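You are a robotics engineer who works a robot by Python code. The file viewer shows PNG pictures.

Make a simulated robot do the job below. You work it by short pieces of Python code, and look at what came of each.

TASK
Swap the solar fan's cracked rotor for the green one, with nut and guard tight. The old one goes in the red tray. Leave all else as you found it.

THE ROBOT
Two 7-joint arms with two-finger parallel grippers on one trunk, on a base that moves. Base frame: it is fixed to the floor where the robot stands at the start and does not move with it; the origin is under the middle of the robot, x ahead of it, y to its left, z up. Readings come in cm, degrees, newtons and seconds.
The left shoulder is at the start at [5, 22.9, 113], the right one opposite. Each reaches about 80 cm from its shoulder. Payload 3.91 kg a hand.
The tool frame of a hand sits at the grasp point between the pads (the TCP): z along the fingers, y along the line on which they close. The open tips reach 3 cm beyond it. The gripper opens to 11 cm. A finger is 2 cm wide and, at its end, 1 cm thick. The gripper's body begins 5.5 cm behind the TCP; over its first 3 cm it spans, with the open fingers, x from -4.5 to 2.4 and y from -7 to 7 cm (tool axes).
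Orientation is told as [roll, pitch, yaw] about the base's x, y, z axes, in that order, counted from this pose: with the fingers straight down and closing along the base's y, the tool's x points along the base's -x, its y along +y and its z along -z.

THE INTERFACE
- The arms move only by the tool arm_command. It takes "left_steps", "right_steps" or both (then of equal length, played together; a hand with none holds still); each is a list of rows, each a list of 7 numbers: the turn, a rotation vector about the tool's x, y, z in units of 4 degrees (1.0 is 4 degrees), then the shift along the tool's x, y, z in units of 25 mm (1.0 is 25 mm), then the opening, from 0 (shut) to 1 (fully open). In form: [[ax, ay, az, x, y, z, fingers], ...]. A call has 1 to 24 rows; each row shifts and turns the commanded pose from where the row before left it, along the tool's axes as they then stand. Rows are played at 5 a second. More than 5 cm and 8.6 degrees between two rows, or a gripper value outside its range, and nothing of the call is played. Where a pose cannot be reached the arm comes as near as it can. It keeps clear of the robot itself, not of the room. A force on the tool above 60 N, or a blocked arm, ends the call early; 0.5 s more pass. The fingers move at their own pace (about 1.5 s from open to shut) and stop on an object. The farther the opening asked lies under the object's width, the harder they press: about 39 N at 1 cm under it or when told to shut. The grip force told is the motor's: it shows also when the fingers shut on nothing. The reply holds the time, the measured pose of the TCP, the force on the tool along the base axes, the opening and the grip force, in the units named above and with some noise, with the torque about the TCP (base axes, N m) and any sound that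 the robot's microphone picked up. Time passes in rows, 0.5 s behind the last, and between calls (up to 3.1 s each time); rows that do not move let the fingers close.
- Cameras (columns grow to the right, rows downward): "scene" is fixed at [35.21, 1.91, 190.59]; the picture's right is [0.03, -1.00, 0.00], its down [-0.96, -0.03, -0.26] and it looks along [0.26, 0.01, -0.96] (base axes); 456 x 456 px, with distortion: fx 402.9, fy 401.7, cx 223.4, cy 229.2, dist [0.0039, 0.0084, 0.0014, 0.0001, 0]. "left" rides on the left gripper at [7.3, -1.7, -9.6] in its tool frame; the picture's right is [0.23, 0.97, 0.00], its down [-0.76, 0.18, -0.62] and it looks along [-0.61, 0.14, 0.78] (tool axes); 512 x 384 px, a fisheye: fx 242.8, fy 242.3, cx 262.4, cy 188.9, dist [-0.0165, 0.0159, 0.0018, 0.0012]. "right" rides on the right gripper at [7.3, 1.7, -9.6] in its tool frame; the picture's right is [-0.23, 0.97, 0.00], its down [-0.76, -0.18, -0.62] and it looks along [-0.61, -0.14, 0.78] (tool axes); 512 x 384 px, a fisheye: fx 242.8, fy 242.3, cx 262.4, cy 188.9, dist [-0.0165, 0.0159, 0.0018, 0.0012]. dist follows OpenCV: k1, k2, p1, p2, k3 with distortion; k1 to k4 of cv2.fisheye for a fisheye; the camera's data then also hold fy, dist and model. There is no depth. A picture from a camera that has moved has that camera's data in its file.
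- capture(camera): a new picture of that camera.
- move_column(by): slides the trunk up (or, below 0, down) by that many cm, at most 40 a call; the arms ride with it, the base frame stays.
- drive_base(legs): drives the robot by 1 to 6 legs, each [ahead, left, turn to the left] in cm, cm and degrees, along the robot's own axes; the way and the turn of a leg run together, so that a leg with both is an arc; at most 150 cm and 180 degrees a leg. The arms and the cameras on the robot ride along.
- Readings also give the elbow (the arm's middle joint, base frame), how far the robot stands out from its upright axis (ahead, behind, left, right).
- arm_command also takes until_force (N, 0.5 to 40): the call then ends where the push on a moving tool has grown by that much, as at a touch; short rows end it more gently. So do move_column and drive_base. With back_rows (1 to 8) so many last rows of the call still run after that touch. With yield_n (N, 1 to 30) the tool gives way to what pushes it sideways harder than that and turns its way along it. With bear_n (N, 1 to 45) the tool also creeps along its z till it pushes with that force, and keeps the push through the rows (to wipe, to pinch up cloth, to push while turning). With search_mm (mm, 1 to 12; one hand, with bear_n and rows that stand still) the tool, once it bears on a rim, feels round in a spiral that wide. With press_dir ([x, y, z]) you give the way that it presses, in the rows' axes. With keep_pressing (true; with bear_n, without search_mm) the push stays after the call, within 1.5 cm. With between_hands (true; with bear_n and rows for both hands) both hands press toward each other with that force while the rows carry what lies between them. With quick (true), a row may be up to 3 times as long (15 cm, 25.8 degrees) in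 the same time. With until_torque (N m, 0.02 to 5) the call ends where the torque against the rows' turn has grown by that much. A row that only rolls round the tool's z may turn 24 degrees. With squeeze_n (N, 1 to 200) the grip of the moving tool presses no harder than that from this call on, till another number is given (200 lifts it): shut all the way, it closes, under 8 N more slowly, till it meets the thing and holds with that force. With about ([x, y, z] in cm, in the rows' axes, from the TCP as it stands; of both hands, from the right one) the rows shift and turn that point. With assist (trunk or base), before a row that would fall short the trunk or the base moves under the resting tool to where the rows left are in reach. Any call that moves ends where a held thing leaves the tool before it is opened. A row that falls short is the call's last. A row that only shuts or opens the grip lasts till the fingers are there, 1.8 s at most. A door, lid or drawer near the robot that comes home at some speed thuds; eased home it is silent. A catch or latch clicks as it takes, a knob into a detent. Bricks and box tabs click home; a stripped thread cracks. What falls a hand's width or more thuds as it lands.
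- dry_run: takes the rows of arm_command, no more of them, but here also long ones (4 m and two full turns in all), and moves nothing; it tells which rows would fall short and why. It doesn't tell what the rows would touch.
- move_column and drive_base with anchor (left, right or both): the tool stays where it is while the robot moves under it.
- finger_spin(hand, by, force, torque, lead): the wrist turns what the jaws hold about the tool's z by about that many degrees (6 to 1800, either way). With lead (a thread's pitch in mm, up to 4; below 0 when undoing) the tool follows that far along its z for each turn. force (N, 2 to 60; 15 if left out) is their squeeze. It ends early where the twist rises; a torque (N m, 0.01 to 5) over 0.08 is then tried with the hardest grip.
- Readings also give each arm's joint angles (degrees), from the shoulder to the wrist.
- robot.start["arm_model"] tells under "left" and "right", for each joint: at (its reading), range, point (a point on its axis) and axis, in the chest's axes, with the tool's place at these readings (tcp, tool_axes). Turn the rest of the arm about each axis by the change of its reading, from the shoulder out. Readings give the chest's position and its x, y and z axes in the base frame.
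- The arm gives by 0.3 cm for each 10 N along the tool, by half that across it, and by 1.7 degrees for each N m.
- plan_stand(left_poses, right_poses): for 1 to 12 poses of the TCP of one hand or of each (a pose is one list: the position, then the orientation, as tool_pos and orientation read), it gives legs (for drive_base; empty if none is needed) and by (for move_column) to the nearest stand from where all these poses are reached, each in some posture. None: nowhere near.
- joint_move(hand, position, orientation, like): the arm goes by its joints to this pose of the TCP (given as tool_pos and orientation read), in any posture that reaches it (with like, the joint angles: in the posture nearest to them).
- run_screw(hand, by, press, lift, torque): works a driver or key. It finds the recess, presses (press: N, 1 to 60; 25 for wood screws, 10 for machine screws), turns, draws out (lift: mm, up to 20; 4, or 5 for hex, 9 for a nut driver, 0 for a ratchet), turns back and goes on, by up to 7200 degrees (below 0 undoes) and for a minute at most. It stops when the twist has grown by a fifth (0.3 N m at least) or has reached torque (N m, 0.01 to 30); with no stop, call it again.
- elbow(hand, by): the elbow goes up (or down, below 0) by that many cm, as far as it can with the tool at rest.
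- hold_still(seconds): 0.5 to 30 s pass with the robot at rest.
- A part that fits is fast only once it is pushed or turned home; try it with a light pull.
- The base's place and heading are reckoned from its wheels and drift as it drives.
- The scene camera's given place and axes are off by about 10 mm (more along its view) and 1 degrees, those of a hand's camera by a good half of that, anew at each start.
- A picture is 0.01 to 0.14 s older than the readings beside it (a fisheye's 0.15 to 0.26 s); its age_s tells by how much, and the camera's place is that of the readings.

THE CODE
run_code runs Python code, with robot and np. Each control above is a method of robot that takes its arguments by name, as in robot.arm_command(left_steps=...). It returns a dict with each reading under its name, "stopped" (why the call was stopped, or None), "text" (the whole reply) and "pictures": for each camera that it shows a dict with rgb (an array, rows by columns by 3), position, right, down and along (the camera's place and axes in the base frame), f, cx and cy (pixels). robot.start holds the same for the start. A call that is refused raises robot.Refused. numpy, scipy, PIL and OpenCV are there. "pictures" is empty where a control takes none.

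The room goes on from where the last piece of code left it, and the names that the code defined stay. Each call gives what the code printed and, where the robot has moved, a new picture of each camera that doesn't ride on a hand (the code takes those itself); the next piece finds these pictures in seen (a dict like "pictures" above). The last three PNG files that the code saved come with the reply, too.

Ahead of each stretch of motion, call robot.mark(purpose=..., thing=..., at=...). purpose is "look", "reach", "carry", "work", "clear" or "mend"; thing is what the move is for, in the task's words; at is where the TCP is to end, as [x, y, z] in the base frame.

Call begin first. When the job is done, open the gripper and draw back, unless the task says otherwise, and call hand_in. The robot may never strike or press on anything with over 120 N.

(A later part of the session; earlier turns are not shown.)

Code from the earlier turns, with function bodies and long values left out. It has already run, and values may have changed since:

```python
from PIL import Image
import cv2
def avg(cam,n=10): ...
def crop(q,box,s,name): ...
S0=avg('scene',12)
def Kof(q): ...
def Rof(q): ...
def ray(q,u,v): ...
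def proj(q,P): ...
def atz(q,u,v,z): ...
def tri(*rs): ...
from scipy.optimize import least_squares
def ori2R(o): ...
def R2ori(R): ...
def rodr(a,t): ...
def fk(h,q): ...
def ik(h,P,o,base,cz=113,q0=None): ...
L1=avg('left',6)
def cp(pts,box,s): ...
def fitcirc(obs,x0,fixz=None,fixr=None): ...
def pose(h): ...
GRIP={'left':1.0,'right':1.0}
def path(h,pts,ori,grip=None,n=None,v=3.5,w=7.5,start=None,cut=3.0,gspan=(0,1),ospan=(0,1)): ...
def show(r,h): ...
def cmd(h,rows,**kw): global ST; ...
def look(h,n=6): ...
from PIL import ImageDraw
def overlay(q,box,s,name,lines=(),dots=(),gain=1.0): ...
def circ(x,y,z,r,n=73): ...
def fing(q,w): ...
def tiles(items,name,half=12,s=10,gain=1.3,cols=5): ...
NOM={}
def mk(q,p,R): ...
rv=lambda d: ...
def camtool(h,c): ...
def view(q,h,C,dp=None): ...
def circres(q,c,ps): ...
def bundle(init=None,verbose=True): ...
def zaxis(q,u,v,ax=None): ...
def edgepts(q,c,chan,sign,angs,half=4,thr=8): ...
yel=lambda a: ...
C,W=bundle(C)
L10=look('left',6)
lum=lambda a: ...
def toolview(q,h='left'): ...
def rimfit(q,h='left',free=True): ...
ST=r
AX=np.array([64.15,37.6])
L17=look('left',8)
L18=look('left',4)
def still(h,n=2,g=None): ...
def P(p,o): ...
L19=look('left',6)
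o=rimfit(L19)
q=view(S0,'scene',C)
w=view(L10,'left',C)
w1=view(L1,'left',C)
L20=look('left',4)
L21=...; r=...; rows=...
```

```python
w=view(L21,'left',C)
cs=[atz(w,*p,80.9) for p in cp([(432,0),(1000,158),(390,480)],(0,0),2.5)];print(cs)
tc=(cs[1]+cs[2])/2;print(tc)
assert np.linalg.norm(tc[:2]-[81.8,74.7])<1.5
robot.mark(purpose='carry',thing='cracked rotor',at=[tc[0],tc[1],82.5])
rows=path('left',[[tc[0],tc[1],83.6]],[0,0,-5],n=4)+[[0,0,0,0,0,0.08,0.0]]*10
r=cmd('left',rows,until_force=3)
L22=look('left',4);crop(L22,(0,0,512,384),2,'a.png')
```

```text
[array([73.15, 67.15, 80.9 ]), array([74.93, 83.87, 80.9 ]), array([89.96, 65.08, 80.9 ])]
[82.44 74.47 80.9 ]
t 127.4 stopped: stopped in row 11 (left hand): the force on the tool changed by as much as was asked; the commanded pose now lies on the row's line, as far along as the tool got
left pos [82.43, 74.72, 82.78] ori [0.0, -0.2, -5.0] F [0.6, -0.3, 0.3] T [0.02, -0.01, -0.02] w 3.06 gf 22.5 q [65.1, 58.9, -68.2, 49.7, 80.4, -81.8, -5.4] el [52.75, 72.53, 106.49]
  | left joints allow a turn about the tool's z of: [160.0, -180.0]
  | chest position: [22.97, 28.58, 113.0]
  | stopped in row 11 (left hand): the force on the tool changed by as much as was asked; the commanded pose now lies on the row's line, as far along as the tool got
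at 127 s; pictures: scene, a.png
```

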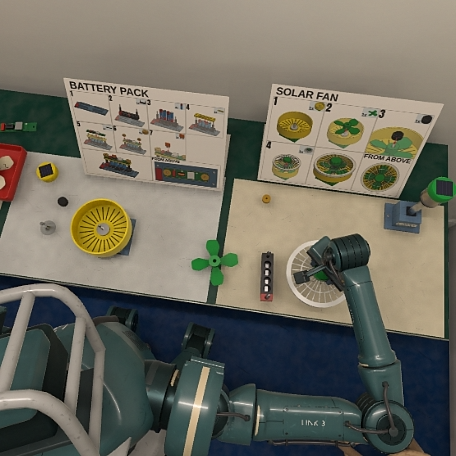

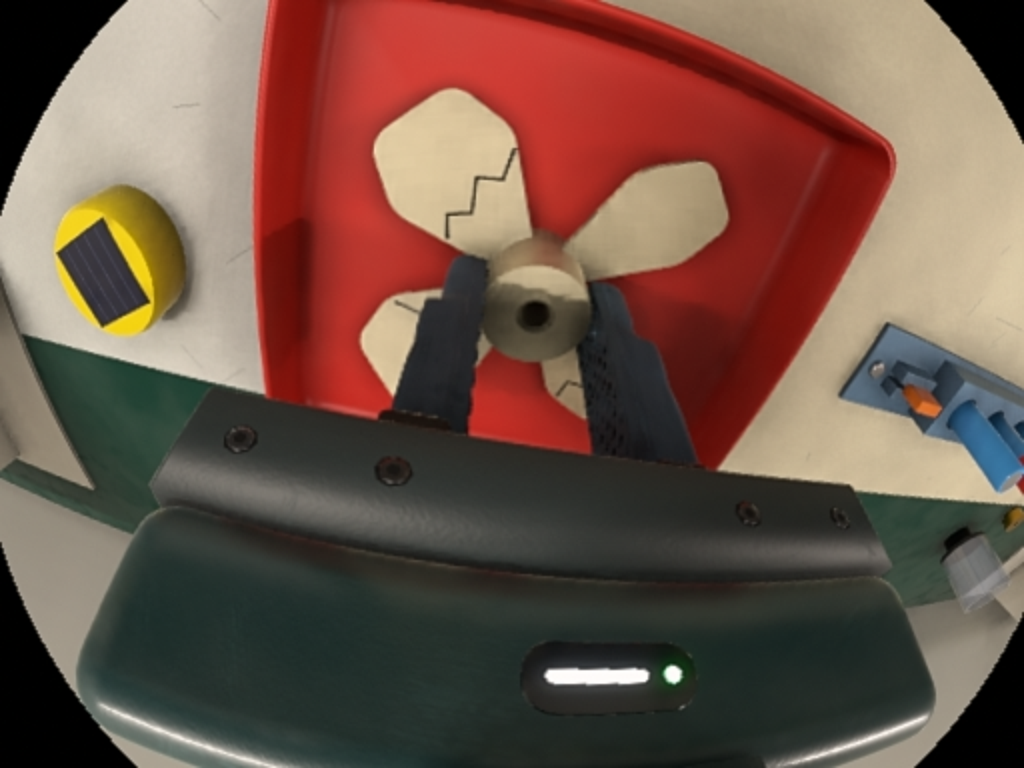

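```python
robot.mark(purpose='clear',thing='cracked rotor',at=[82.4,74.7,90])
r=cmd('left',still('left',1,0.46))
GP=C['phub'].copy()
robot.mark(purpose='reach',thing='green rotor',at=[GP[0],GP[1],82.4])
rows=path('left',[[82.4,74.7,95],[GP[0],GP[1],95],[GP[0],GP[1],86.5]],[0,0,-37],n=22,cut=7,ospan=(0.1,0.9))+still('left',2)
print(np.linalg.norm(np.array(rows)[:,3:6],axis=1).max()*2.5)
d=robot.dry_run(left_steps=rows);print(d['text'])
if 'every row' in d['text']:
    r=cmd('left',rows);L23=look('left',6);crop(L23,(0,0,512,384),2.5,'a.png');overlay(L23,(220,80,310,170),11,'b.png')
```

```text
t 127.9 stopped: None
left pos [82.44, 74.71, 82.8] ori [0.0, -0.2, -5.0] F [0.1, -0.8, -0.1] T [0.0, 0.0, 0.01] w 5.02 gf 0.0 q [65.1, 58.9, -68.2, 49.8, 80.4, -81.8, -5.4] el [52.75, 72.53, 106.49]
  | left joints allow a turn about the tool's z of: [160.0, -180.0]
  | chest position: [22.97, 28.58, 113.0]
4.364241780278545
every row is in reach
t 132.9 stopped: None
left pos [56.79, 5.95, 86.41] ori [0.2, -0.1, -36.9] F [-0.5, -0.3, -0.5] T [0.0, 0.0, 0.02] w 5.02 gf 0.1 q [76.4, -13.5, -89.4, 73.5, 76.1, -90.1, 60.5] el [58.69, 35.88, 105.72]
  | left joints allow a turn about the tool's z of: [230.0, -120.0]
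  | chest position: [22.97, 28.58, 112.97]
at 133 s; pictures: scene, a.png, b.png
```

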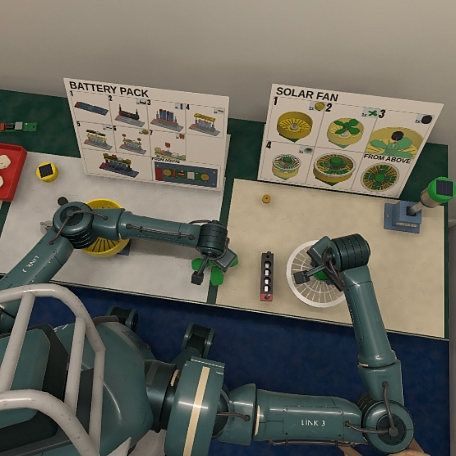

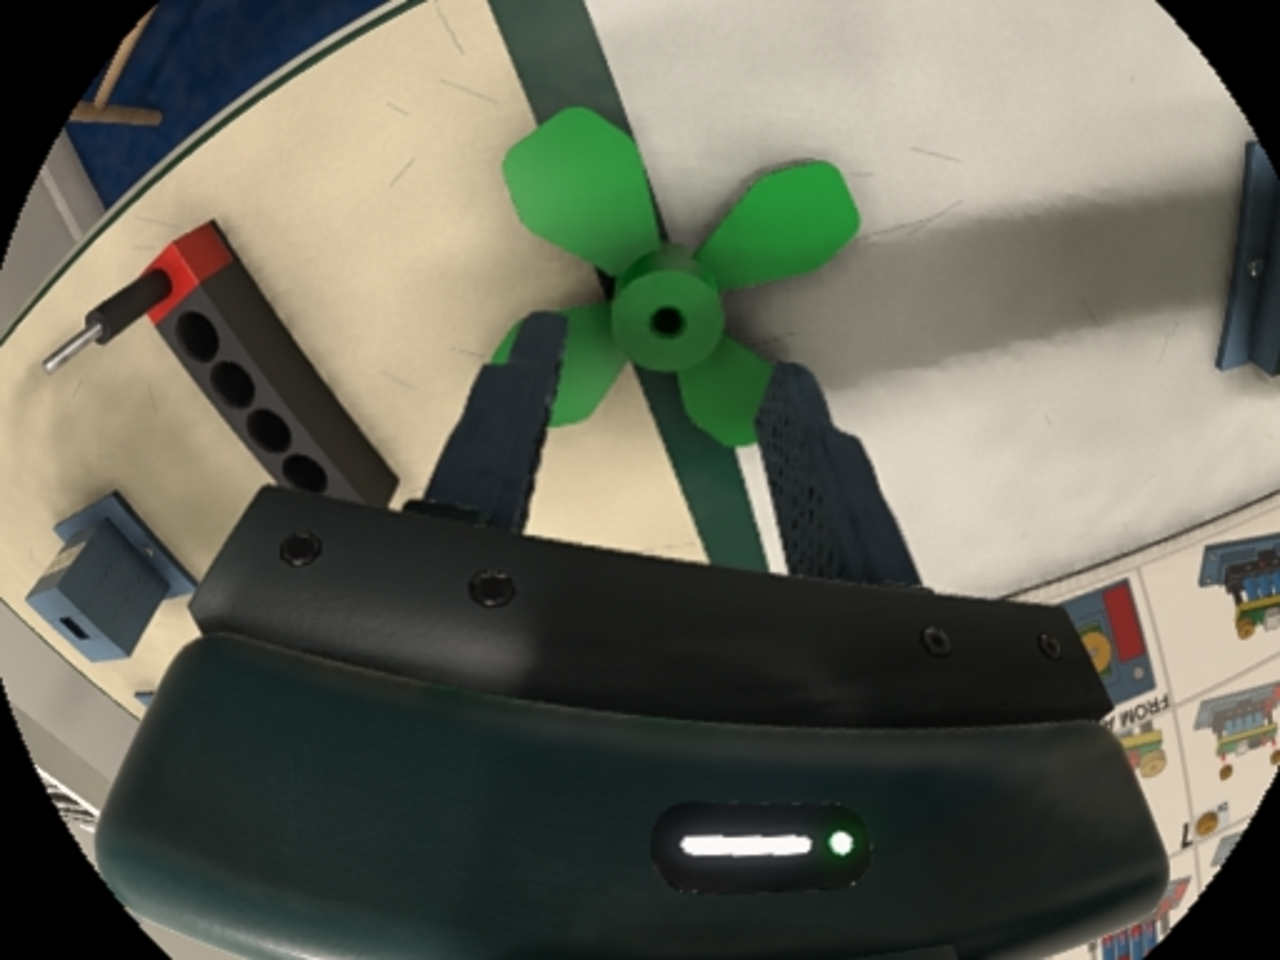

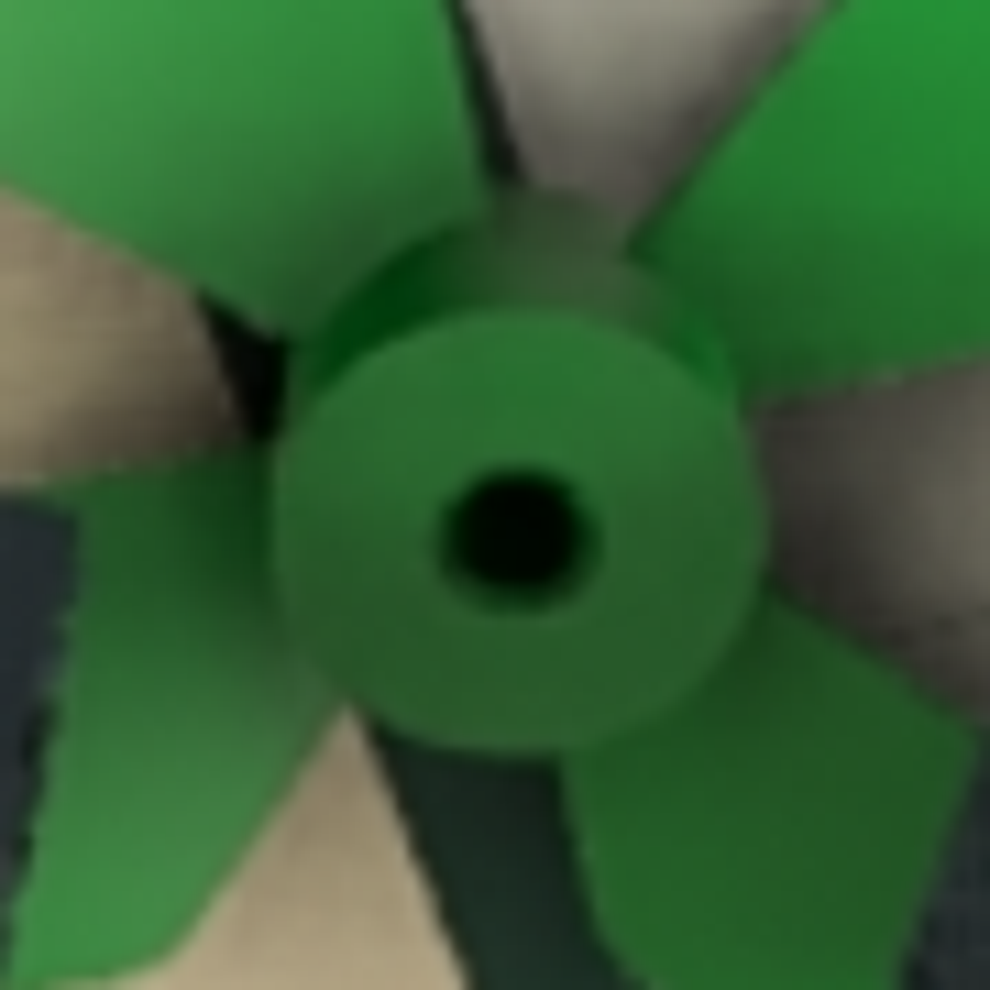

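```python
w=view(L17,'left',C)
ps=cp([(500,340),(380,365),(285,445),(245,560),(275,685),(350,762),(500,793),(620,770),(720,680),(755,560),(720,440),(620,362)],(220,80),11)
s=least_squares(lambda x:circres(w,[*L17['rim'][:2],x[0],x[1]],ps),[85.6,1.6],diff_step=1e-5);print('old hub top rel rim',s.x[0]-L17['rim'][2],'r',s.x[1],np.std(s.fun));RH=s.x[1]
print('shaft tip rel rim',zaxis(w,*cp([(500,655)],(220,80),11)[0],ax=L17['rim'][:2])-L17['rim'])
w=view(L23,'left',C)
ps=cp([(520,308),(400,335),(305,420),(272,530),(295,635),(350,705),(440,750),(520,758),(600,748),(700,690),(765,580),(768,510),(720,395),(630,330)],(220,80),11)
s=least_squares(lambda x:circres(w,[*x,RH],ps),[56.8,6,80.6],diff_step=1e-5);print('green',s.x,np.std(s.fun))
for z in (80.4,80.6,80.8): print(atz(w,266.8,128.5,z))
```

```text
old hub top rel rim -0.41824009166481346 r 1.6369574663022957 0.3422179787773588
shaft tip rel rim [-0.    0.    0.73]
green [56.95  6.03 80.24] 0.12209217510659882
[56.86  6.06 80.4 ]
[56.77  6.09 80.6 ]
[56.69  6.12 80.8 ]
at 133 s; pictures: none, as the robot has not moved
```

```python
robot.mark(purpose='reach',thing='green rotor',at=[56.92,6.04,82.25])
rows=path('left',[[56.92,6.04,82.25]],[0,0,-37],n=5)+still('left',3,0.0)
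r=cmd('left',rows,squeeze_n=25)
L24=look('left',6);crop(L24,(0,0,512,384),2,'a.png');overlay(L24,(220,100,310,190),11,'b.png',gain=1.5);overlay(L19,(220,100,310,190),11,'c.png')
```

```text
t 135.9 stopped: None
left pos [56.86, 6.07, 82.28] ori [0.1, 0.1, -37.3] F [-0.1, -0.4, 3.7] T [0.01, -0.03, 0.03] w 3.14 gf 21.4 q [73.0, -14.0, -93.3, 70.6, 74.1, -85.6, 58.8] el [58.15, 35.86, 104.12]
  | left joints allow a turn about the tool's z of: [230.0, -120.0]
  | chest position: [22.96, 28.59, 113.04]
at 136 s; pictures: scene, a.png, b.png, c.png
```

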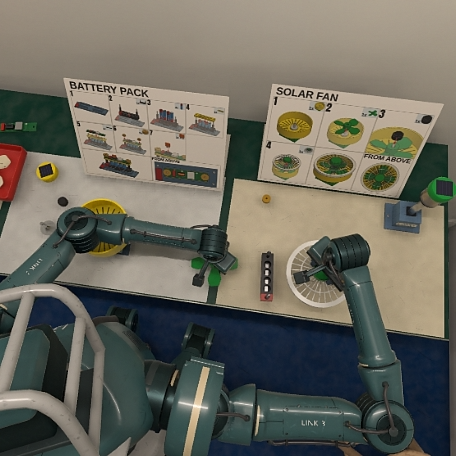

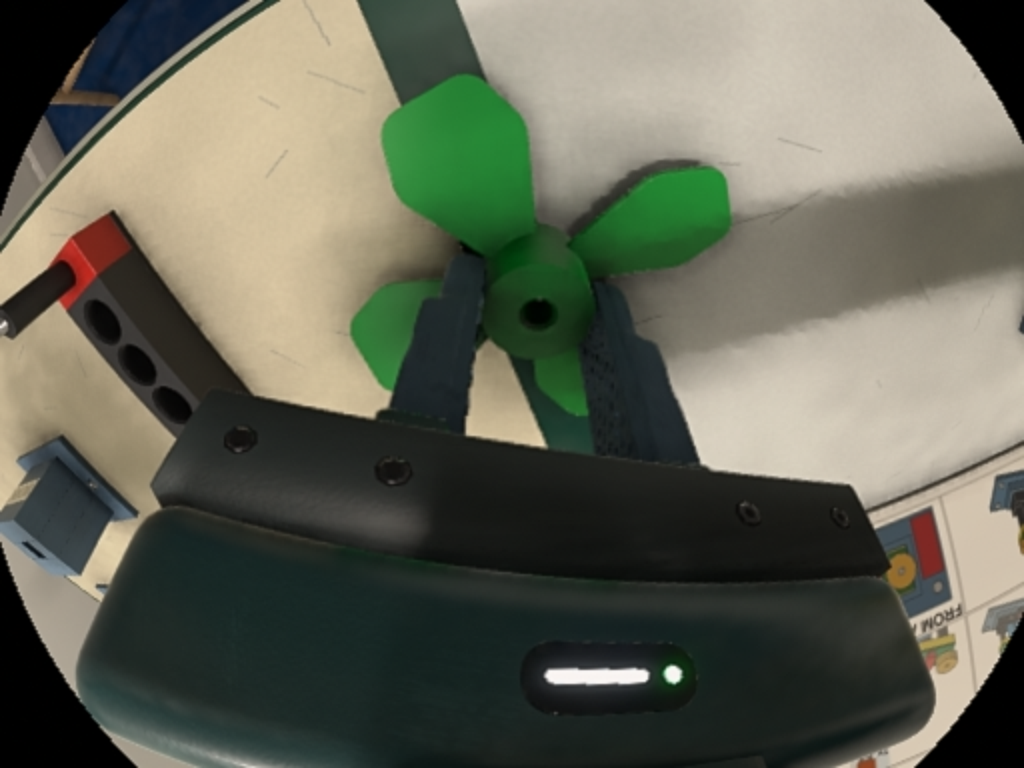

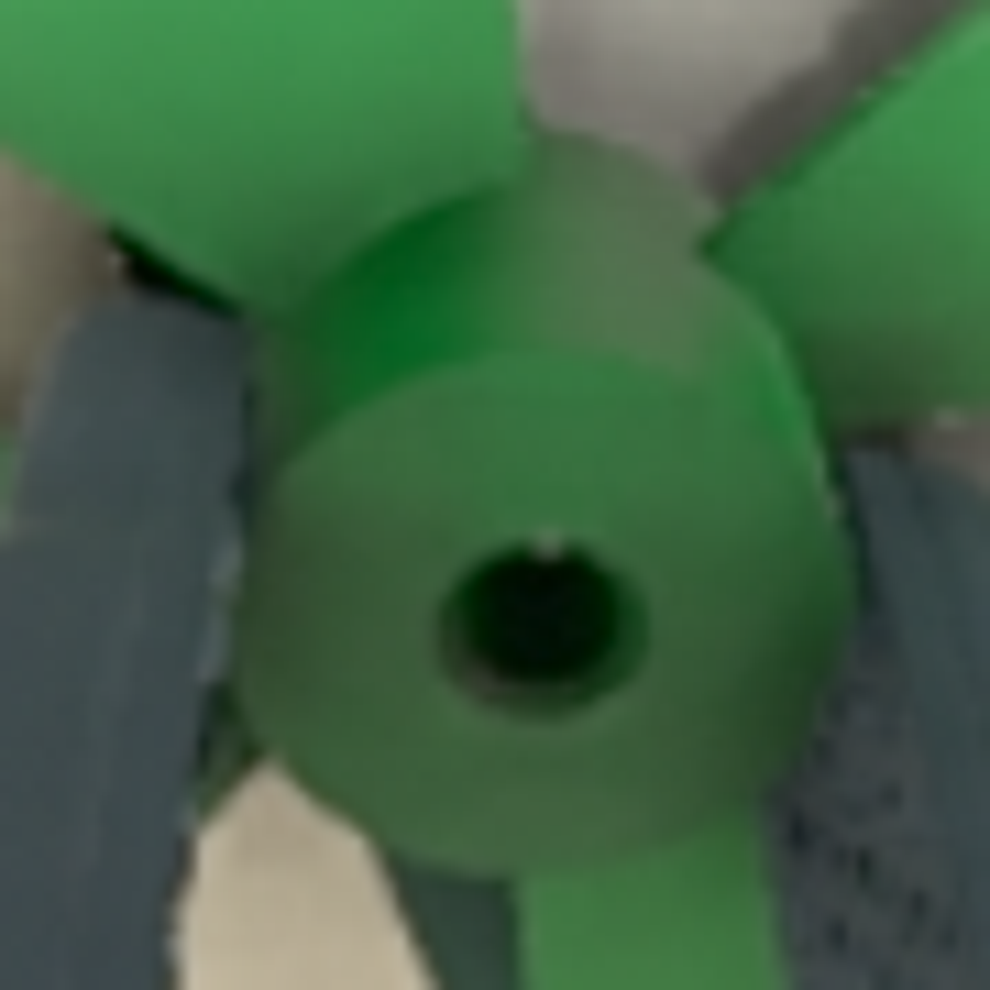

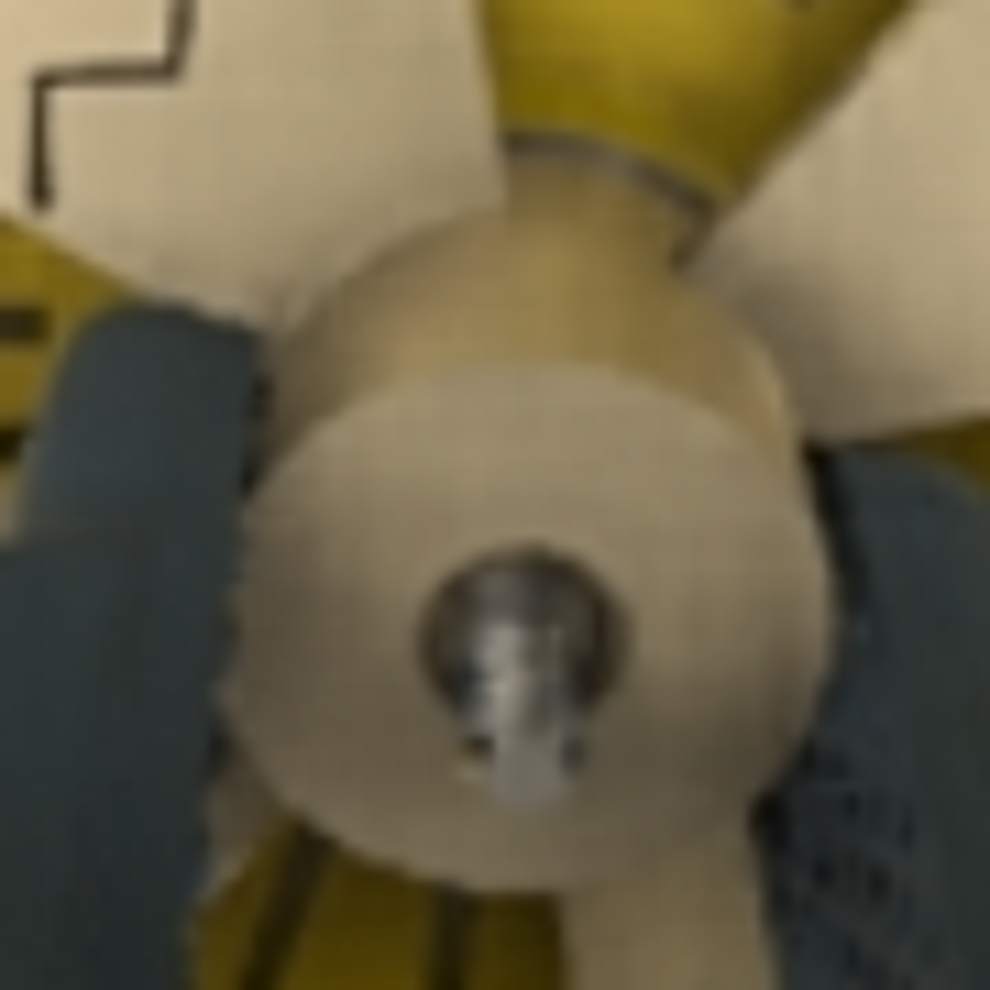

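```python
AX=np.array([64.17,37.62])
robot.mark(purpose='carry',thing='green rotor',at=[AX[0],AX[1],88.0])
rows=path('left',[[56.86,6.07,95.5],[AX[0],AX[1],96.5],[AX[0],AX[1],93.3]],[0,0,0],n=16,cut=7,ospan=(0.1,0.9))+still('left',3)
r=cmd('left',rows)
L25=look('left',8);crop(L25,(0,0,512,384),2,'a.png');overlay(L25,(220,100,310,190),11,'b.png',gain=1.5)
o=rimfit(L25);L25['rim']=o[0];print(o[:3],o[0]-L25['tool'][0])
w=view(L25,'left',C);overlay(w,(130,0,400,230),4.5,'c.png',[circ(*o[0],C['crim'][1])])
```

```text
t 139.8 stopped: None
left pos [64.03, 37.66, 93.27] ori [-0.3, 0.2, -0.1] F [0.0, -0.5, 0.0] T [0.0, 0.01, -0.02] w 3.07 gf 21.8 q [76.8, 46.4, -76.4, 119.0, 84.2, -97.6, 81.5] el [57.72, 66.64, 108.18]
  | left joints allow a turn about the tool's z of: [250.0, -90.0]
  | chest position: [22.92, 28.67, 113.12]
(array([64.2 , 37.46, 86.72]), 0.15, 45) [ 0.17 -0.2  -6.55]
at 140 s; pictures: scene, a.png, b.png, c.png
```

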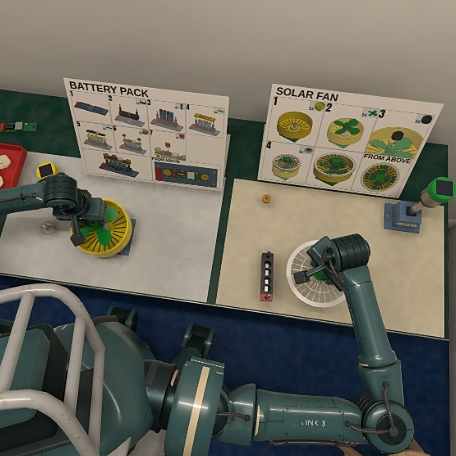

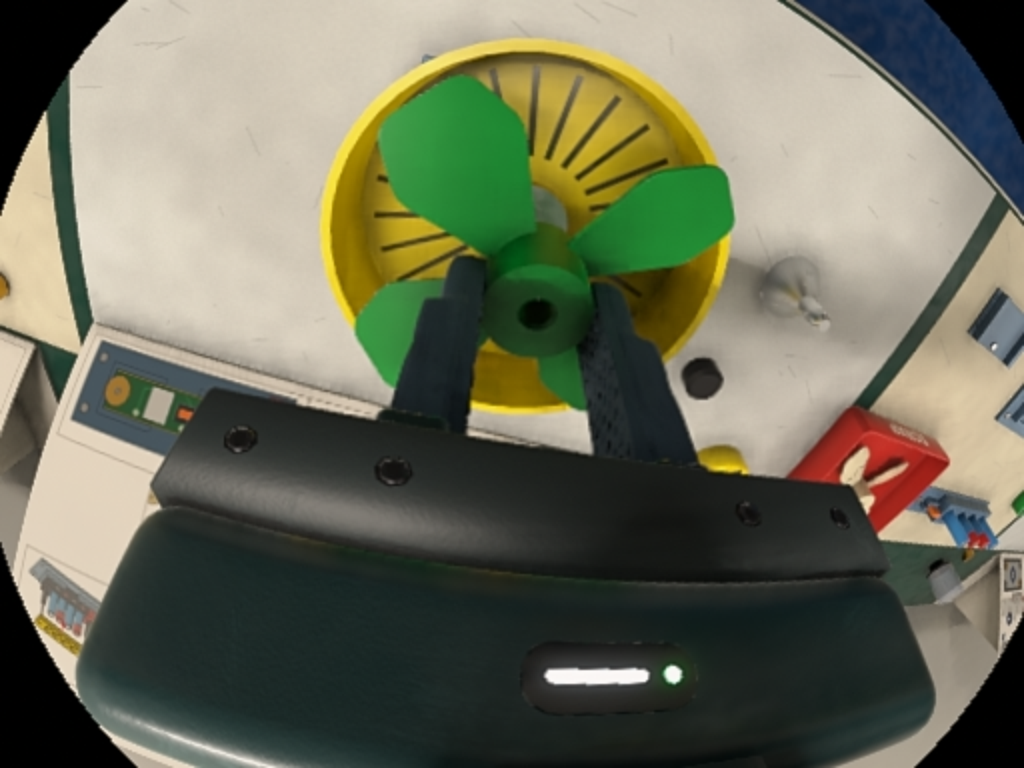

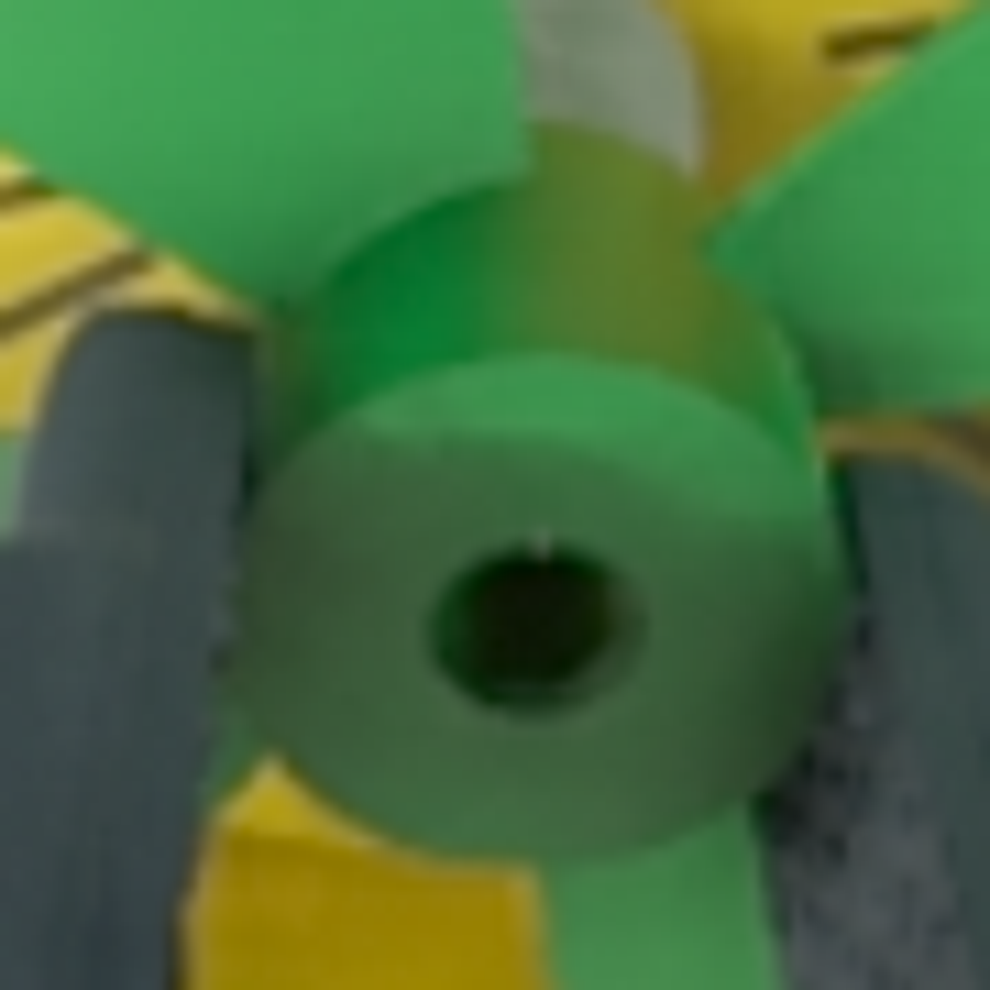

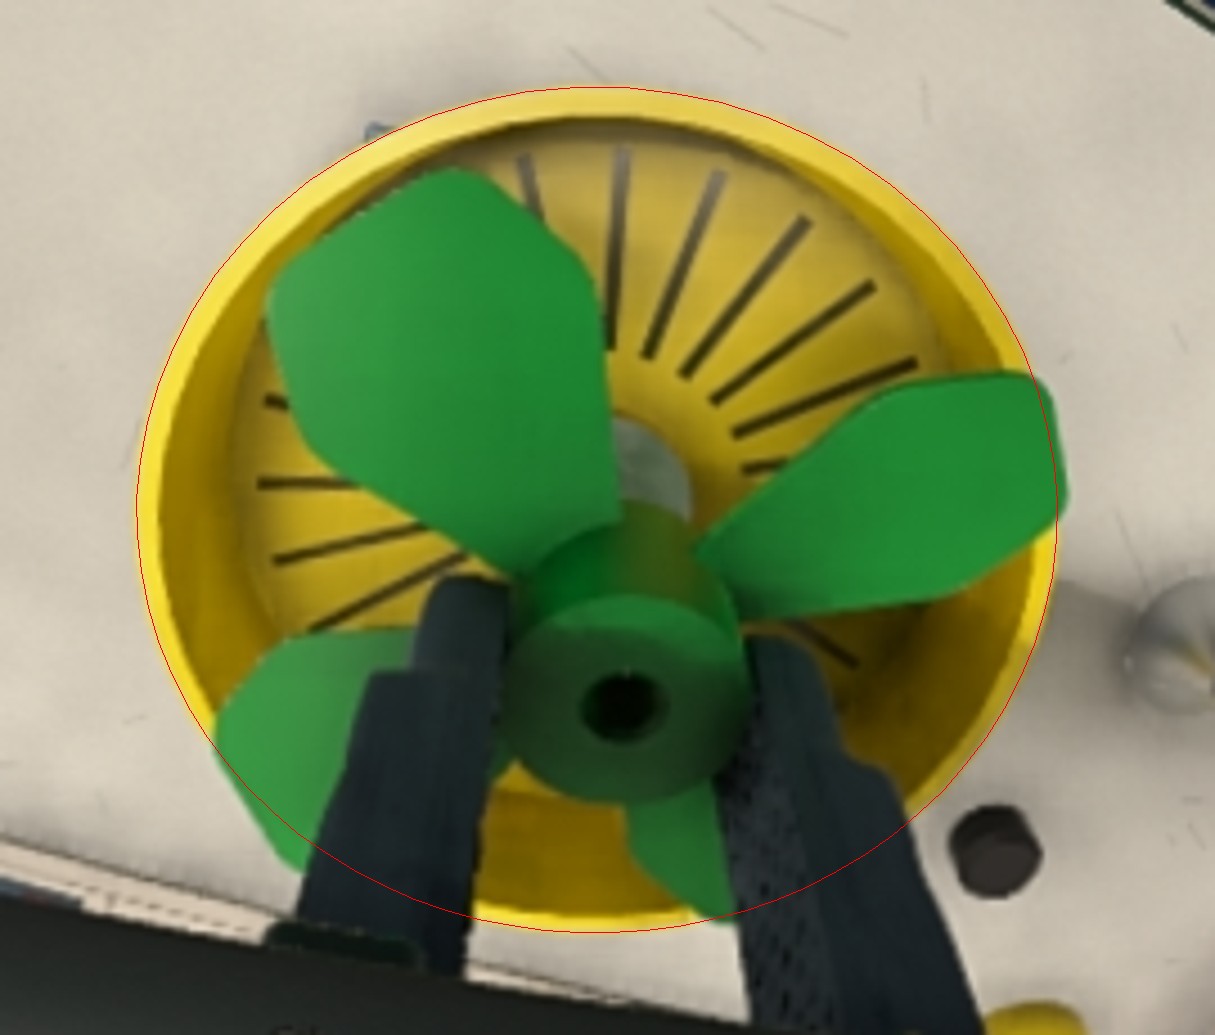

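```python
from scipy.spatial import cKDTree
def contours(score,thr,up=4):
    s=cv2.resize(score.astype(np.float32),None,fx=up,fy=up,interpolation=cv2.INTER_CUBIC)
    cs,_=cv2.findContours((s>thr).astype(np.uint8),cv2.RETR_LIST,cv2.CHAIN_APPROX_NONE)
    return np.concatenate([(c[:,0]+.5)/up-.5 for c in cs if len(c)>200])
def inpoly(ps,poly): 
    poly=np.array(poly,np.float32)/2
    return ps[[cv2.pointPolygonTest(poly,(float(u),float(v)),False)>0 for u,v in ps]]
REG=[[(360,60),(545,60),(545,215),(450,232),(360,220)],[(585,225),(600,140),(760,140),(760,280),(615,282)],[(340,270),(415,270),(400,300),(380,385),(340,385)]]
a=L22['f32'];co=contours(a[...,1],105);CO=[inpoly(co,p) for p in REG]
def greenc(q):
    a=q['f32'];R_=a[...,0];g=(a[...,1]-a[...,0])>35
    ins=cv2.erode(g.astype(np.uint8),np.ones((3,3)))>0;out=cv2.dilate(g.astype(np.uint8),np.ones((5,5)))==0
    bl=lambda m:cv2.GaussianBlur(R_*m,(0,0),2)/(cv2.GaussianBlur(m.astype(np.float32),(0,0),2)+1e-6)
    sc=np.where(ins,1,np.where(out,0,(bl(out)-R_)/(bl(out)-bl(ins)+1e-6)))
    c=contours(np.clip(sc,0,1),.5);return [inpoly(c,p) for p in REG]
CG=greenc(L25);CG24=greenc(L24)
TL=toolview(L22)
def rays(ps): return np.array([ray(TL,*p)[1] for p in ps])
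O_=TL['position']
def toblade(D,k,pose6,phi,zb):
    # rotor frame: origin hub top centre, z down
    Rr=rv([pose6[3],pose6[4],0])@rv([0,0,pose6[5]+[-45,45,-135][k]])@rv([phi,0,0]);c=pose6[:3]+rv([pose6[3],pose6[4],0])@[0,0,zb]
    o=Rr.T@(O_-c);d=D@Rr;return (o+d*(-o[2]/d[:,2])[:,None])[:,:2]
DO=[rays(c[::2]) for c in CO]
hubo=cp([(525,643)],(220,100),11)[0];hubg=cp([(537,626)],(220,100),11)[0]
po=atz(TL,*hubo,1.9);print('old hub in tool',po)
def sd(ref,pts):
    c=np.array([4.2,0]);ar=np.arctan2(*(ref-c).T[::-1]);rr_=np.linalg.norm(ref-c,axis=1);i=np.argsort(ar)
    ap=np.arctan2(*(pts-c).T[::-1]);return (np.linalg.norm(pts-c,axis=1)-np.interp(ap,ar[i],rr_[i]))*((ap>ar.min())&(ap<ar.max()))
best=None
for ph in (-30,30):
    def f(x):
        p6=np.r_[po,0,0,x[0]];B_=[toblade(DO[k],k,p6,x[1],x[2]) for k in range(3)];return np.r_[sd(B_[0],B_[1]),sd(B_[0],B_[2])]
    s=least_squares(f,[0.1,ph,2.0],loss='soft_l1',f_scale=.05,diff_step=1e-3);print(s.x,np.std(s.fun))
    if best is None or s.cost<best.cost:best=s
al,phi,zb=best.x
REF=[toblade(DO[k],k,np.r_[po,0,0,al],phi,zb) for k in range(3)]
def fitrot(CG,hub):
    DG=[rays(c[::4]) for c in CG]
    def f(x):
        x=x-10
        return np.r_[np.concatenate([sd(REF[k],toblade(DG[k],k,x,phi,zb)) for k in range(3)]),np.repeat((proj(TL,x[:3])[0]-hub)*.055,40)]
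    s=least_squares(f,np.r_[po,0,0,al]+10,loss='soft_l1',f_scale=.04,diff_step=1e-3);x=s.x-10
    print('pose',x,'res',np.median(np.abs(s.fun)),'bottom',x[:3]+rv([x[3],x[4],0])@[0,0,2.9]);return x
x24=fitrot(CG24,cp([(543,627)],(220,100),11)[0]);x25=fitrot(CG,hubg)
im=Image.fromarray(L25['rgb']).crop((160,20,390,220)).resize((1150,1000),Image.BICUBIC);d=ImageDraw.Draw(im)
for cc,col in((CO,(255,0,0)),(CG,(0,0,255))):
    for c in cc:
        for u,v in c: d.point(((u+.5-160)*5,(v+.5-20)*5),fill=col)
im.save('a.png')
```

```text
old hub in tool [0.02 0.04 1.9 ]
[ -0.46 -28.32   2.  ] 0.7452145846695304
[-3.89  2.32  2.31] 0.39509452412772694
pose [0.11 0.11 2.04 1.97 1.87 0.04] res 0.0563826449600711 bottom [0.21 0.01 4.94]
pose [ 0.35  0.21  1.65  0.68  0.13 -2.64] res 0.1046545021883114 bottom [0.35 0.17 4.55]
at 140 s; pictures: a.png
```

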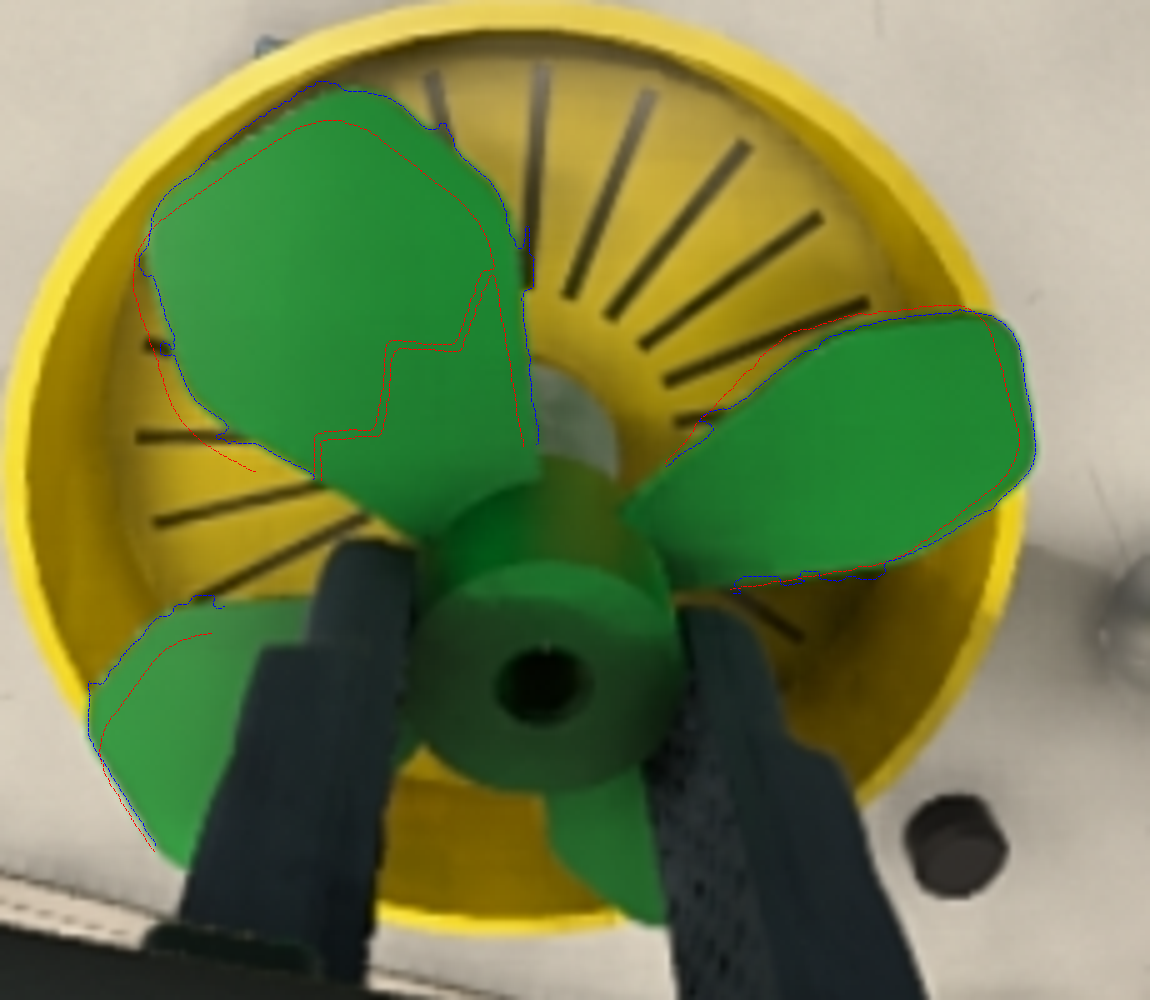

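```python
a=cv2.morphologyEx(L22['f32'][...,1].astype(np.float32),cv2.MORPH_CLOSE,cv2.getStructuringElement(cv2.MORPH_ELLIPSE,(7,7)))
co=contours(a,112);CO=[inpoly(co,p) for p in REG];DO=[rays(c[::2]) for c in CO]
def greenc(q):
    a=q['f32'];R_=(a[...,1]-a[...,0]).astype(np.float32);g=R_>30
    ins=cv2.erode(g.astype(np.uint8),np.ones((5,5)))>0;out=cv2.dilate(g.astype(np.uint8),np.ones((5,5)))==0
    bl=lambda m:cv2.GaussianBlur(R_*m,(0,0),2)/(cv2.GaussianBlur(m.astype(np.float32),(0,0),2)+1e-9)
    sc=np.where(ins,1,np.where(out,0,(bl(out)-R_)/(bl(out)-bl(ins)+1e-6)))
    c=contours(np.clip(sc,0,1),.5);return [inpoly(c,p) for p in REG]
CG=greenc(L25);CG24=greenc(L24)
def sd(ref,pts):
    d,i=cKDTree(ref).query(pts);c=np.array([4.2,0]);return d*np.sign(np.linalg.norm(pts-c,axis=1)-np.linalg.norm(ref[i]-c,axis=1))
best=None
for ph in (-25,25):
    def f(x):
        x=x-100;p6=np.r_[po,0,0,x[0]];B_=[toblade(DO[k],k,p6,x[1],x[2]) for k in range(3)];return np.r_[sd(B_[0],B_[1]),sd(B_[0],B_[2])]
    s=least_squares(f,np.array([0.1,ph,2.0])+100,loss='cauchy',f_scale=.08,diff_step=3e-4);print(s.x-100,np.median(abs(s.fun)))
    if best is None or s.cost<best.cost:best=s
al,phi,zb=best.x-100
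REF=[toblade(DO[k],k,np.r_[po,0,0,al],phi,zb) for k in range(3)]
x24=fitrot(CG24,cp([(543,627)],(220,100),11)[0]);x25=fitrot(CG,hubg)
im=Image.new('RGB',(900,700),'white');d=ImageDraw.Draw(im)
for k,col in enumerate(['red','orange','magenta']):
    for x,y in REF[k]: d.point((x*120,350+y*120),fill=col)
for k,col in enumerate(['blue','green','cyan']):
    for x,y in toblade(rays(CG[k]),k,x25,phi,zb): d.point((x*120,350+y*120),fill=col)
im.save('a.png')
```

```text
[11.05 19.1   2.18] 0.03760585639257801
[-0.06 19.22  1.84] 0.03437586144332339
pose [0.24 0.07 1.77 1.53 0.54 3.66] res 0.021977535501328152 bottom [ 0.27 -0.    4.67]
pose [0.24 0.06 1.75 0.11 1.45 2.24] res 0.018732347552602988 bottom [0.31 0.05 4.65]
at 140 s; pictures: a.png
```

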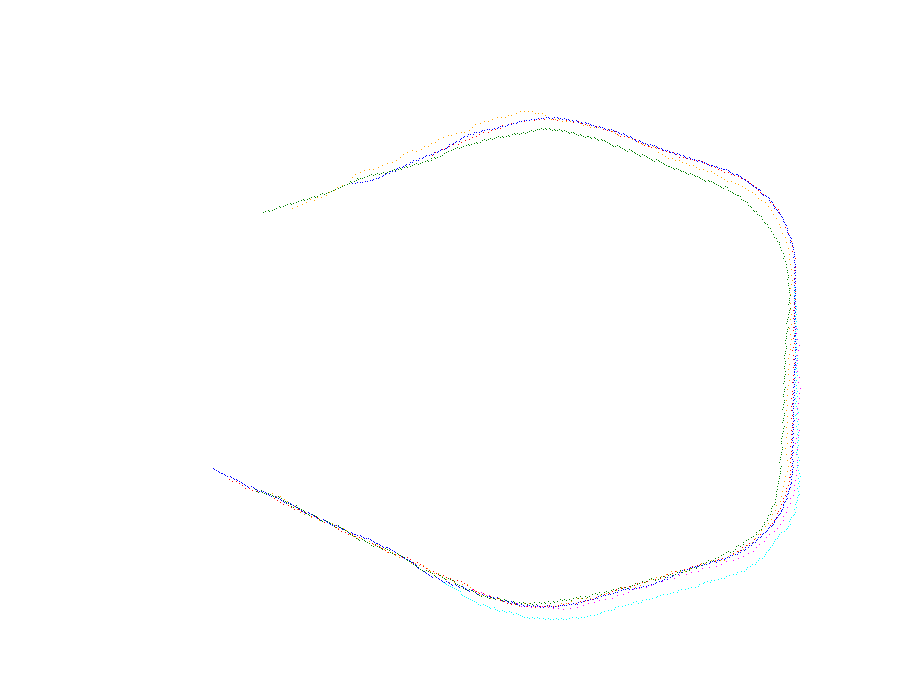

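```python
BOT=np.array([0.27,0.05,4.7])
Rt=ori2R([0,0,0])@rv([0,-1.1,0]);ot=R2ori(Rt)
tp=L25['rim']+[0,0,0.73+0.35]-Rt@BOT;print(tp,ot)
r=cmd('left',path('left',[tp],ot,n=2)+still('left',2))
L26=look('left',6);o=rimfit(L26);L26['rim']=o[0];p,R=L26['tool'];print(o[:3],'rim - bore',o[0]-(p+R@BOT))
crop(L26,(130,0,400,230),4,'a.png')
```

```text
[64.38 37.41 92.5 ] [ 0.  -1.1  0. ]
t 140.7 stopped: None
left pos [64.47, 37.49, 92.44] ori [0.1, -1.1, 0.3] F [-1.0, -0.4, 0.2] T [-0.03, 0.01, 0.0] w 3.07 gf 22.3 q [76.1, 45.7, -77.3, 118.6, 81.7, -96.9, 81.9] el [57.86, 66.68, 108.02]
  | left joints allow a turn about the tool's z of: [250.0, -90.0]
  | chest position: [22.92, 28.68, 113.12]
(array([64.22, 37.55, 86.65]), 0.16, 50) rim - bore [-0.07  0.   -1.09]
at 141 s; pictures: scene, a.png
```

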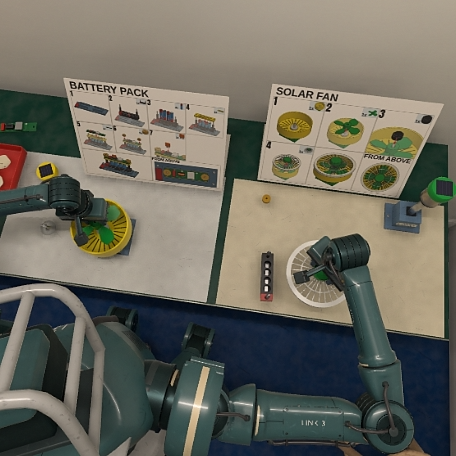

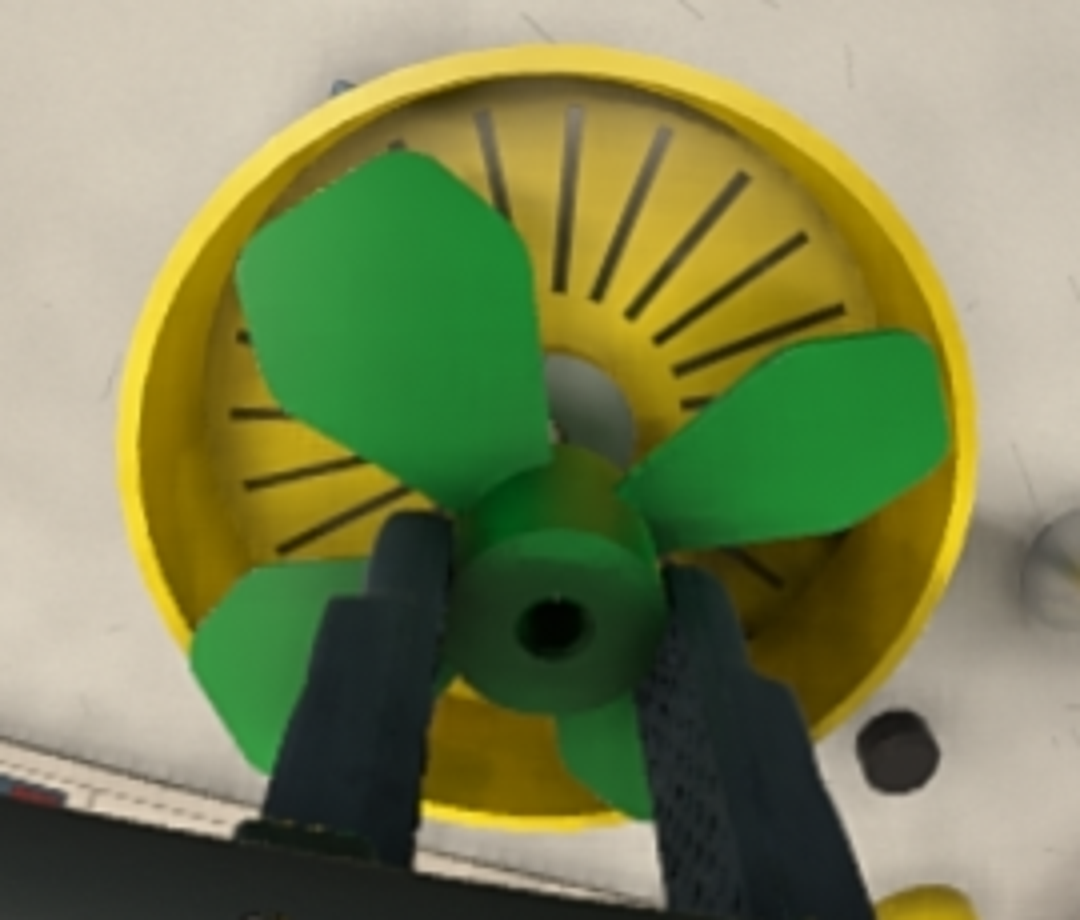

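```python
def down(h,dz,n,g=None,dxy=(0,0)):
    p,R=pose(h);v=R.T@np.array([dxy[0],dxy[1],-dz])/2.5/n
    return [[0,0,0,*map(float,v),GRIP[h] if g is None else g]]*n
robot.mark(purpose='carry',thing='green rotor',at=[64.42,37.49,87.9])
r=cmd('left',down('left',0.15,1,dxy=(-0.06,0))+down('left',0.75,4)+down('left',3.0,7)+down('left',1.3,7),until_force=5)
L27=look('left',6);o=rimfit(L27);L27['rim']=o[0];p,R=L27['tool'];print(o[:3],'rim - bore',o[0]-(p+R@BOT))
crop(L27,(130,0,400,230),4,'a.png');overlay(L27,(220,100,310,190),11,'b.png',gain=1.5)
```

```text
t 143.0 stopped: stopped in row 9 (left hand): the force on the tool changed by as much as was asked; the commanded pose now lies on the row's line, as far along as the tool got
left pos [64.42, 37.6, 90.56] ori [0.1, -1.1, 0.3] F [0.6, 0.0, -0.9] T [0.06, 0.03, 0.0] w 3.07 gf 21.9 q [74.1, 45.8, -78.4, 118.3, 79.3, -95.3, 81.6] el [57.73, 66.61, 107.1]
  | left joints allow a turn about the tool's z of: [250.0, -90.0]
  | chest position: [22.92, 28.68, 113.12]
  | stopped in row 9 (left hand): the force on the tool changed by as much as was asked; the commanded pose now lies on the row's line, as far along as the tool got
(array([64.2 , 37.62, 86.61]), 0.14, 50) rim - bore [-0.04 -0.04  0.76]
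at 143 s; pictures: scene, a.png, b.png
```

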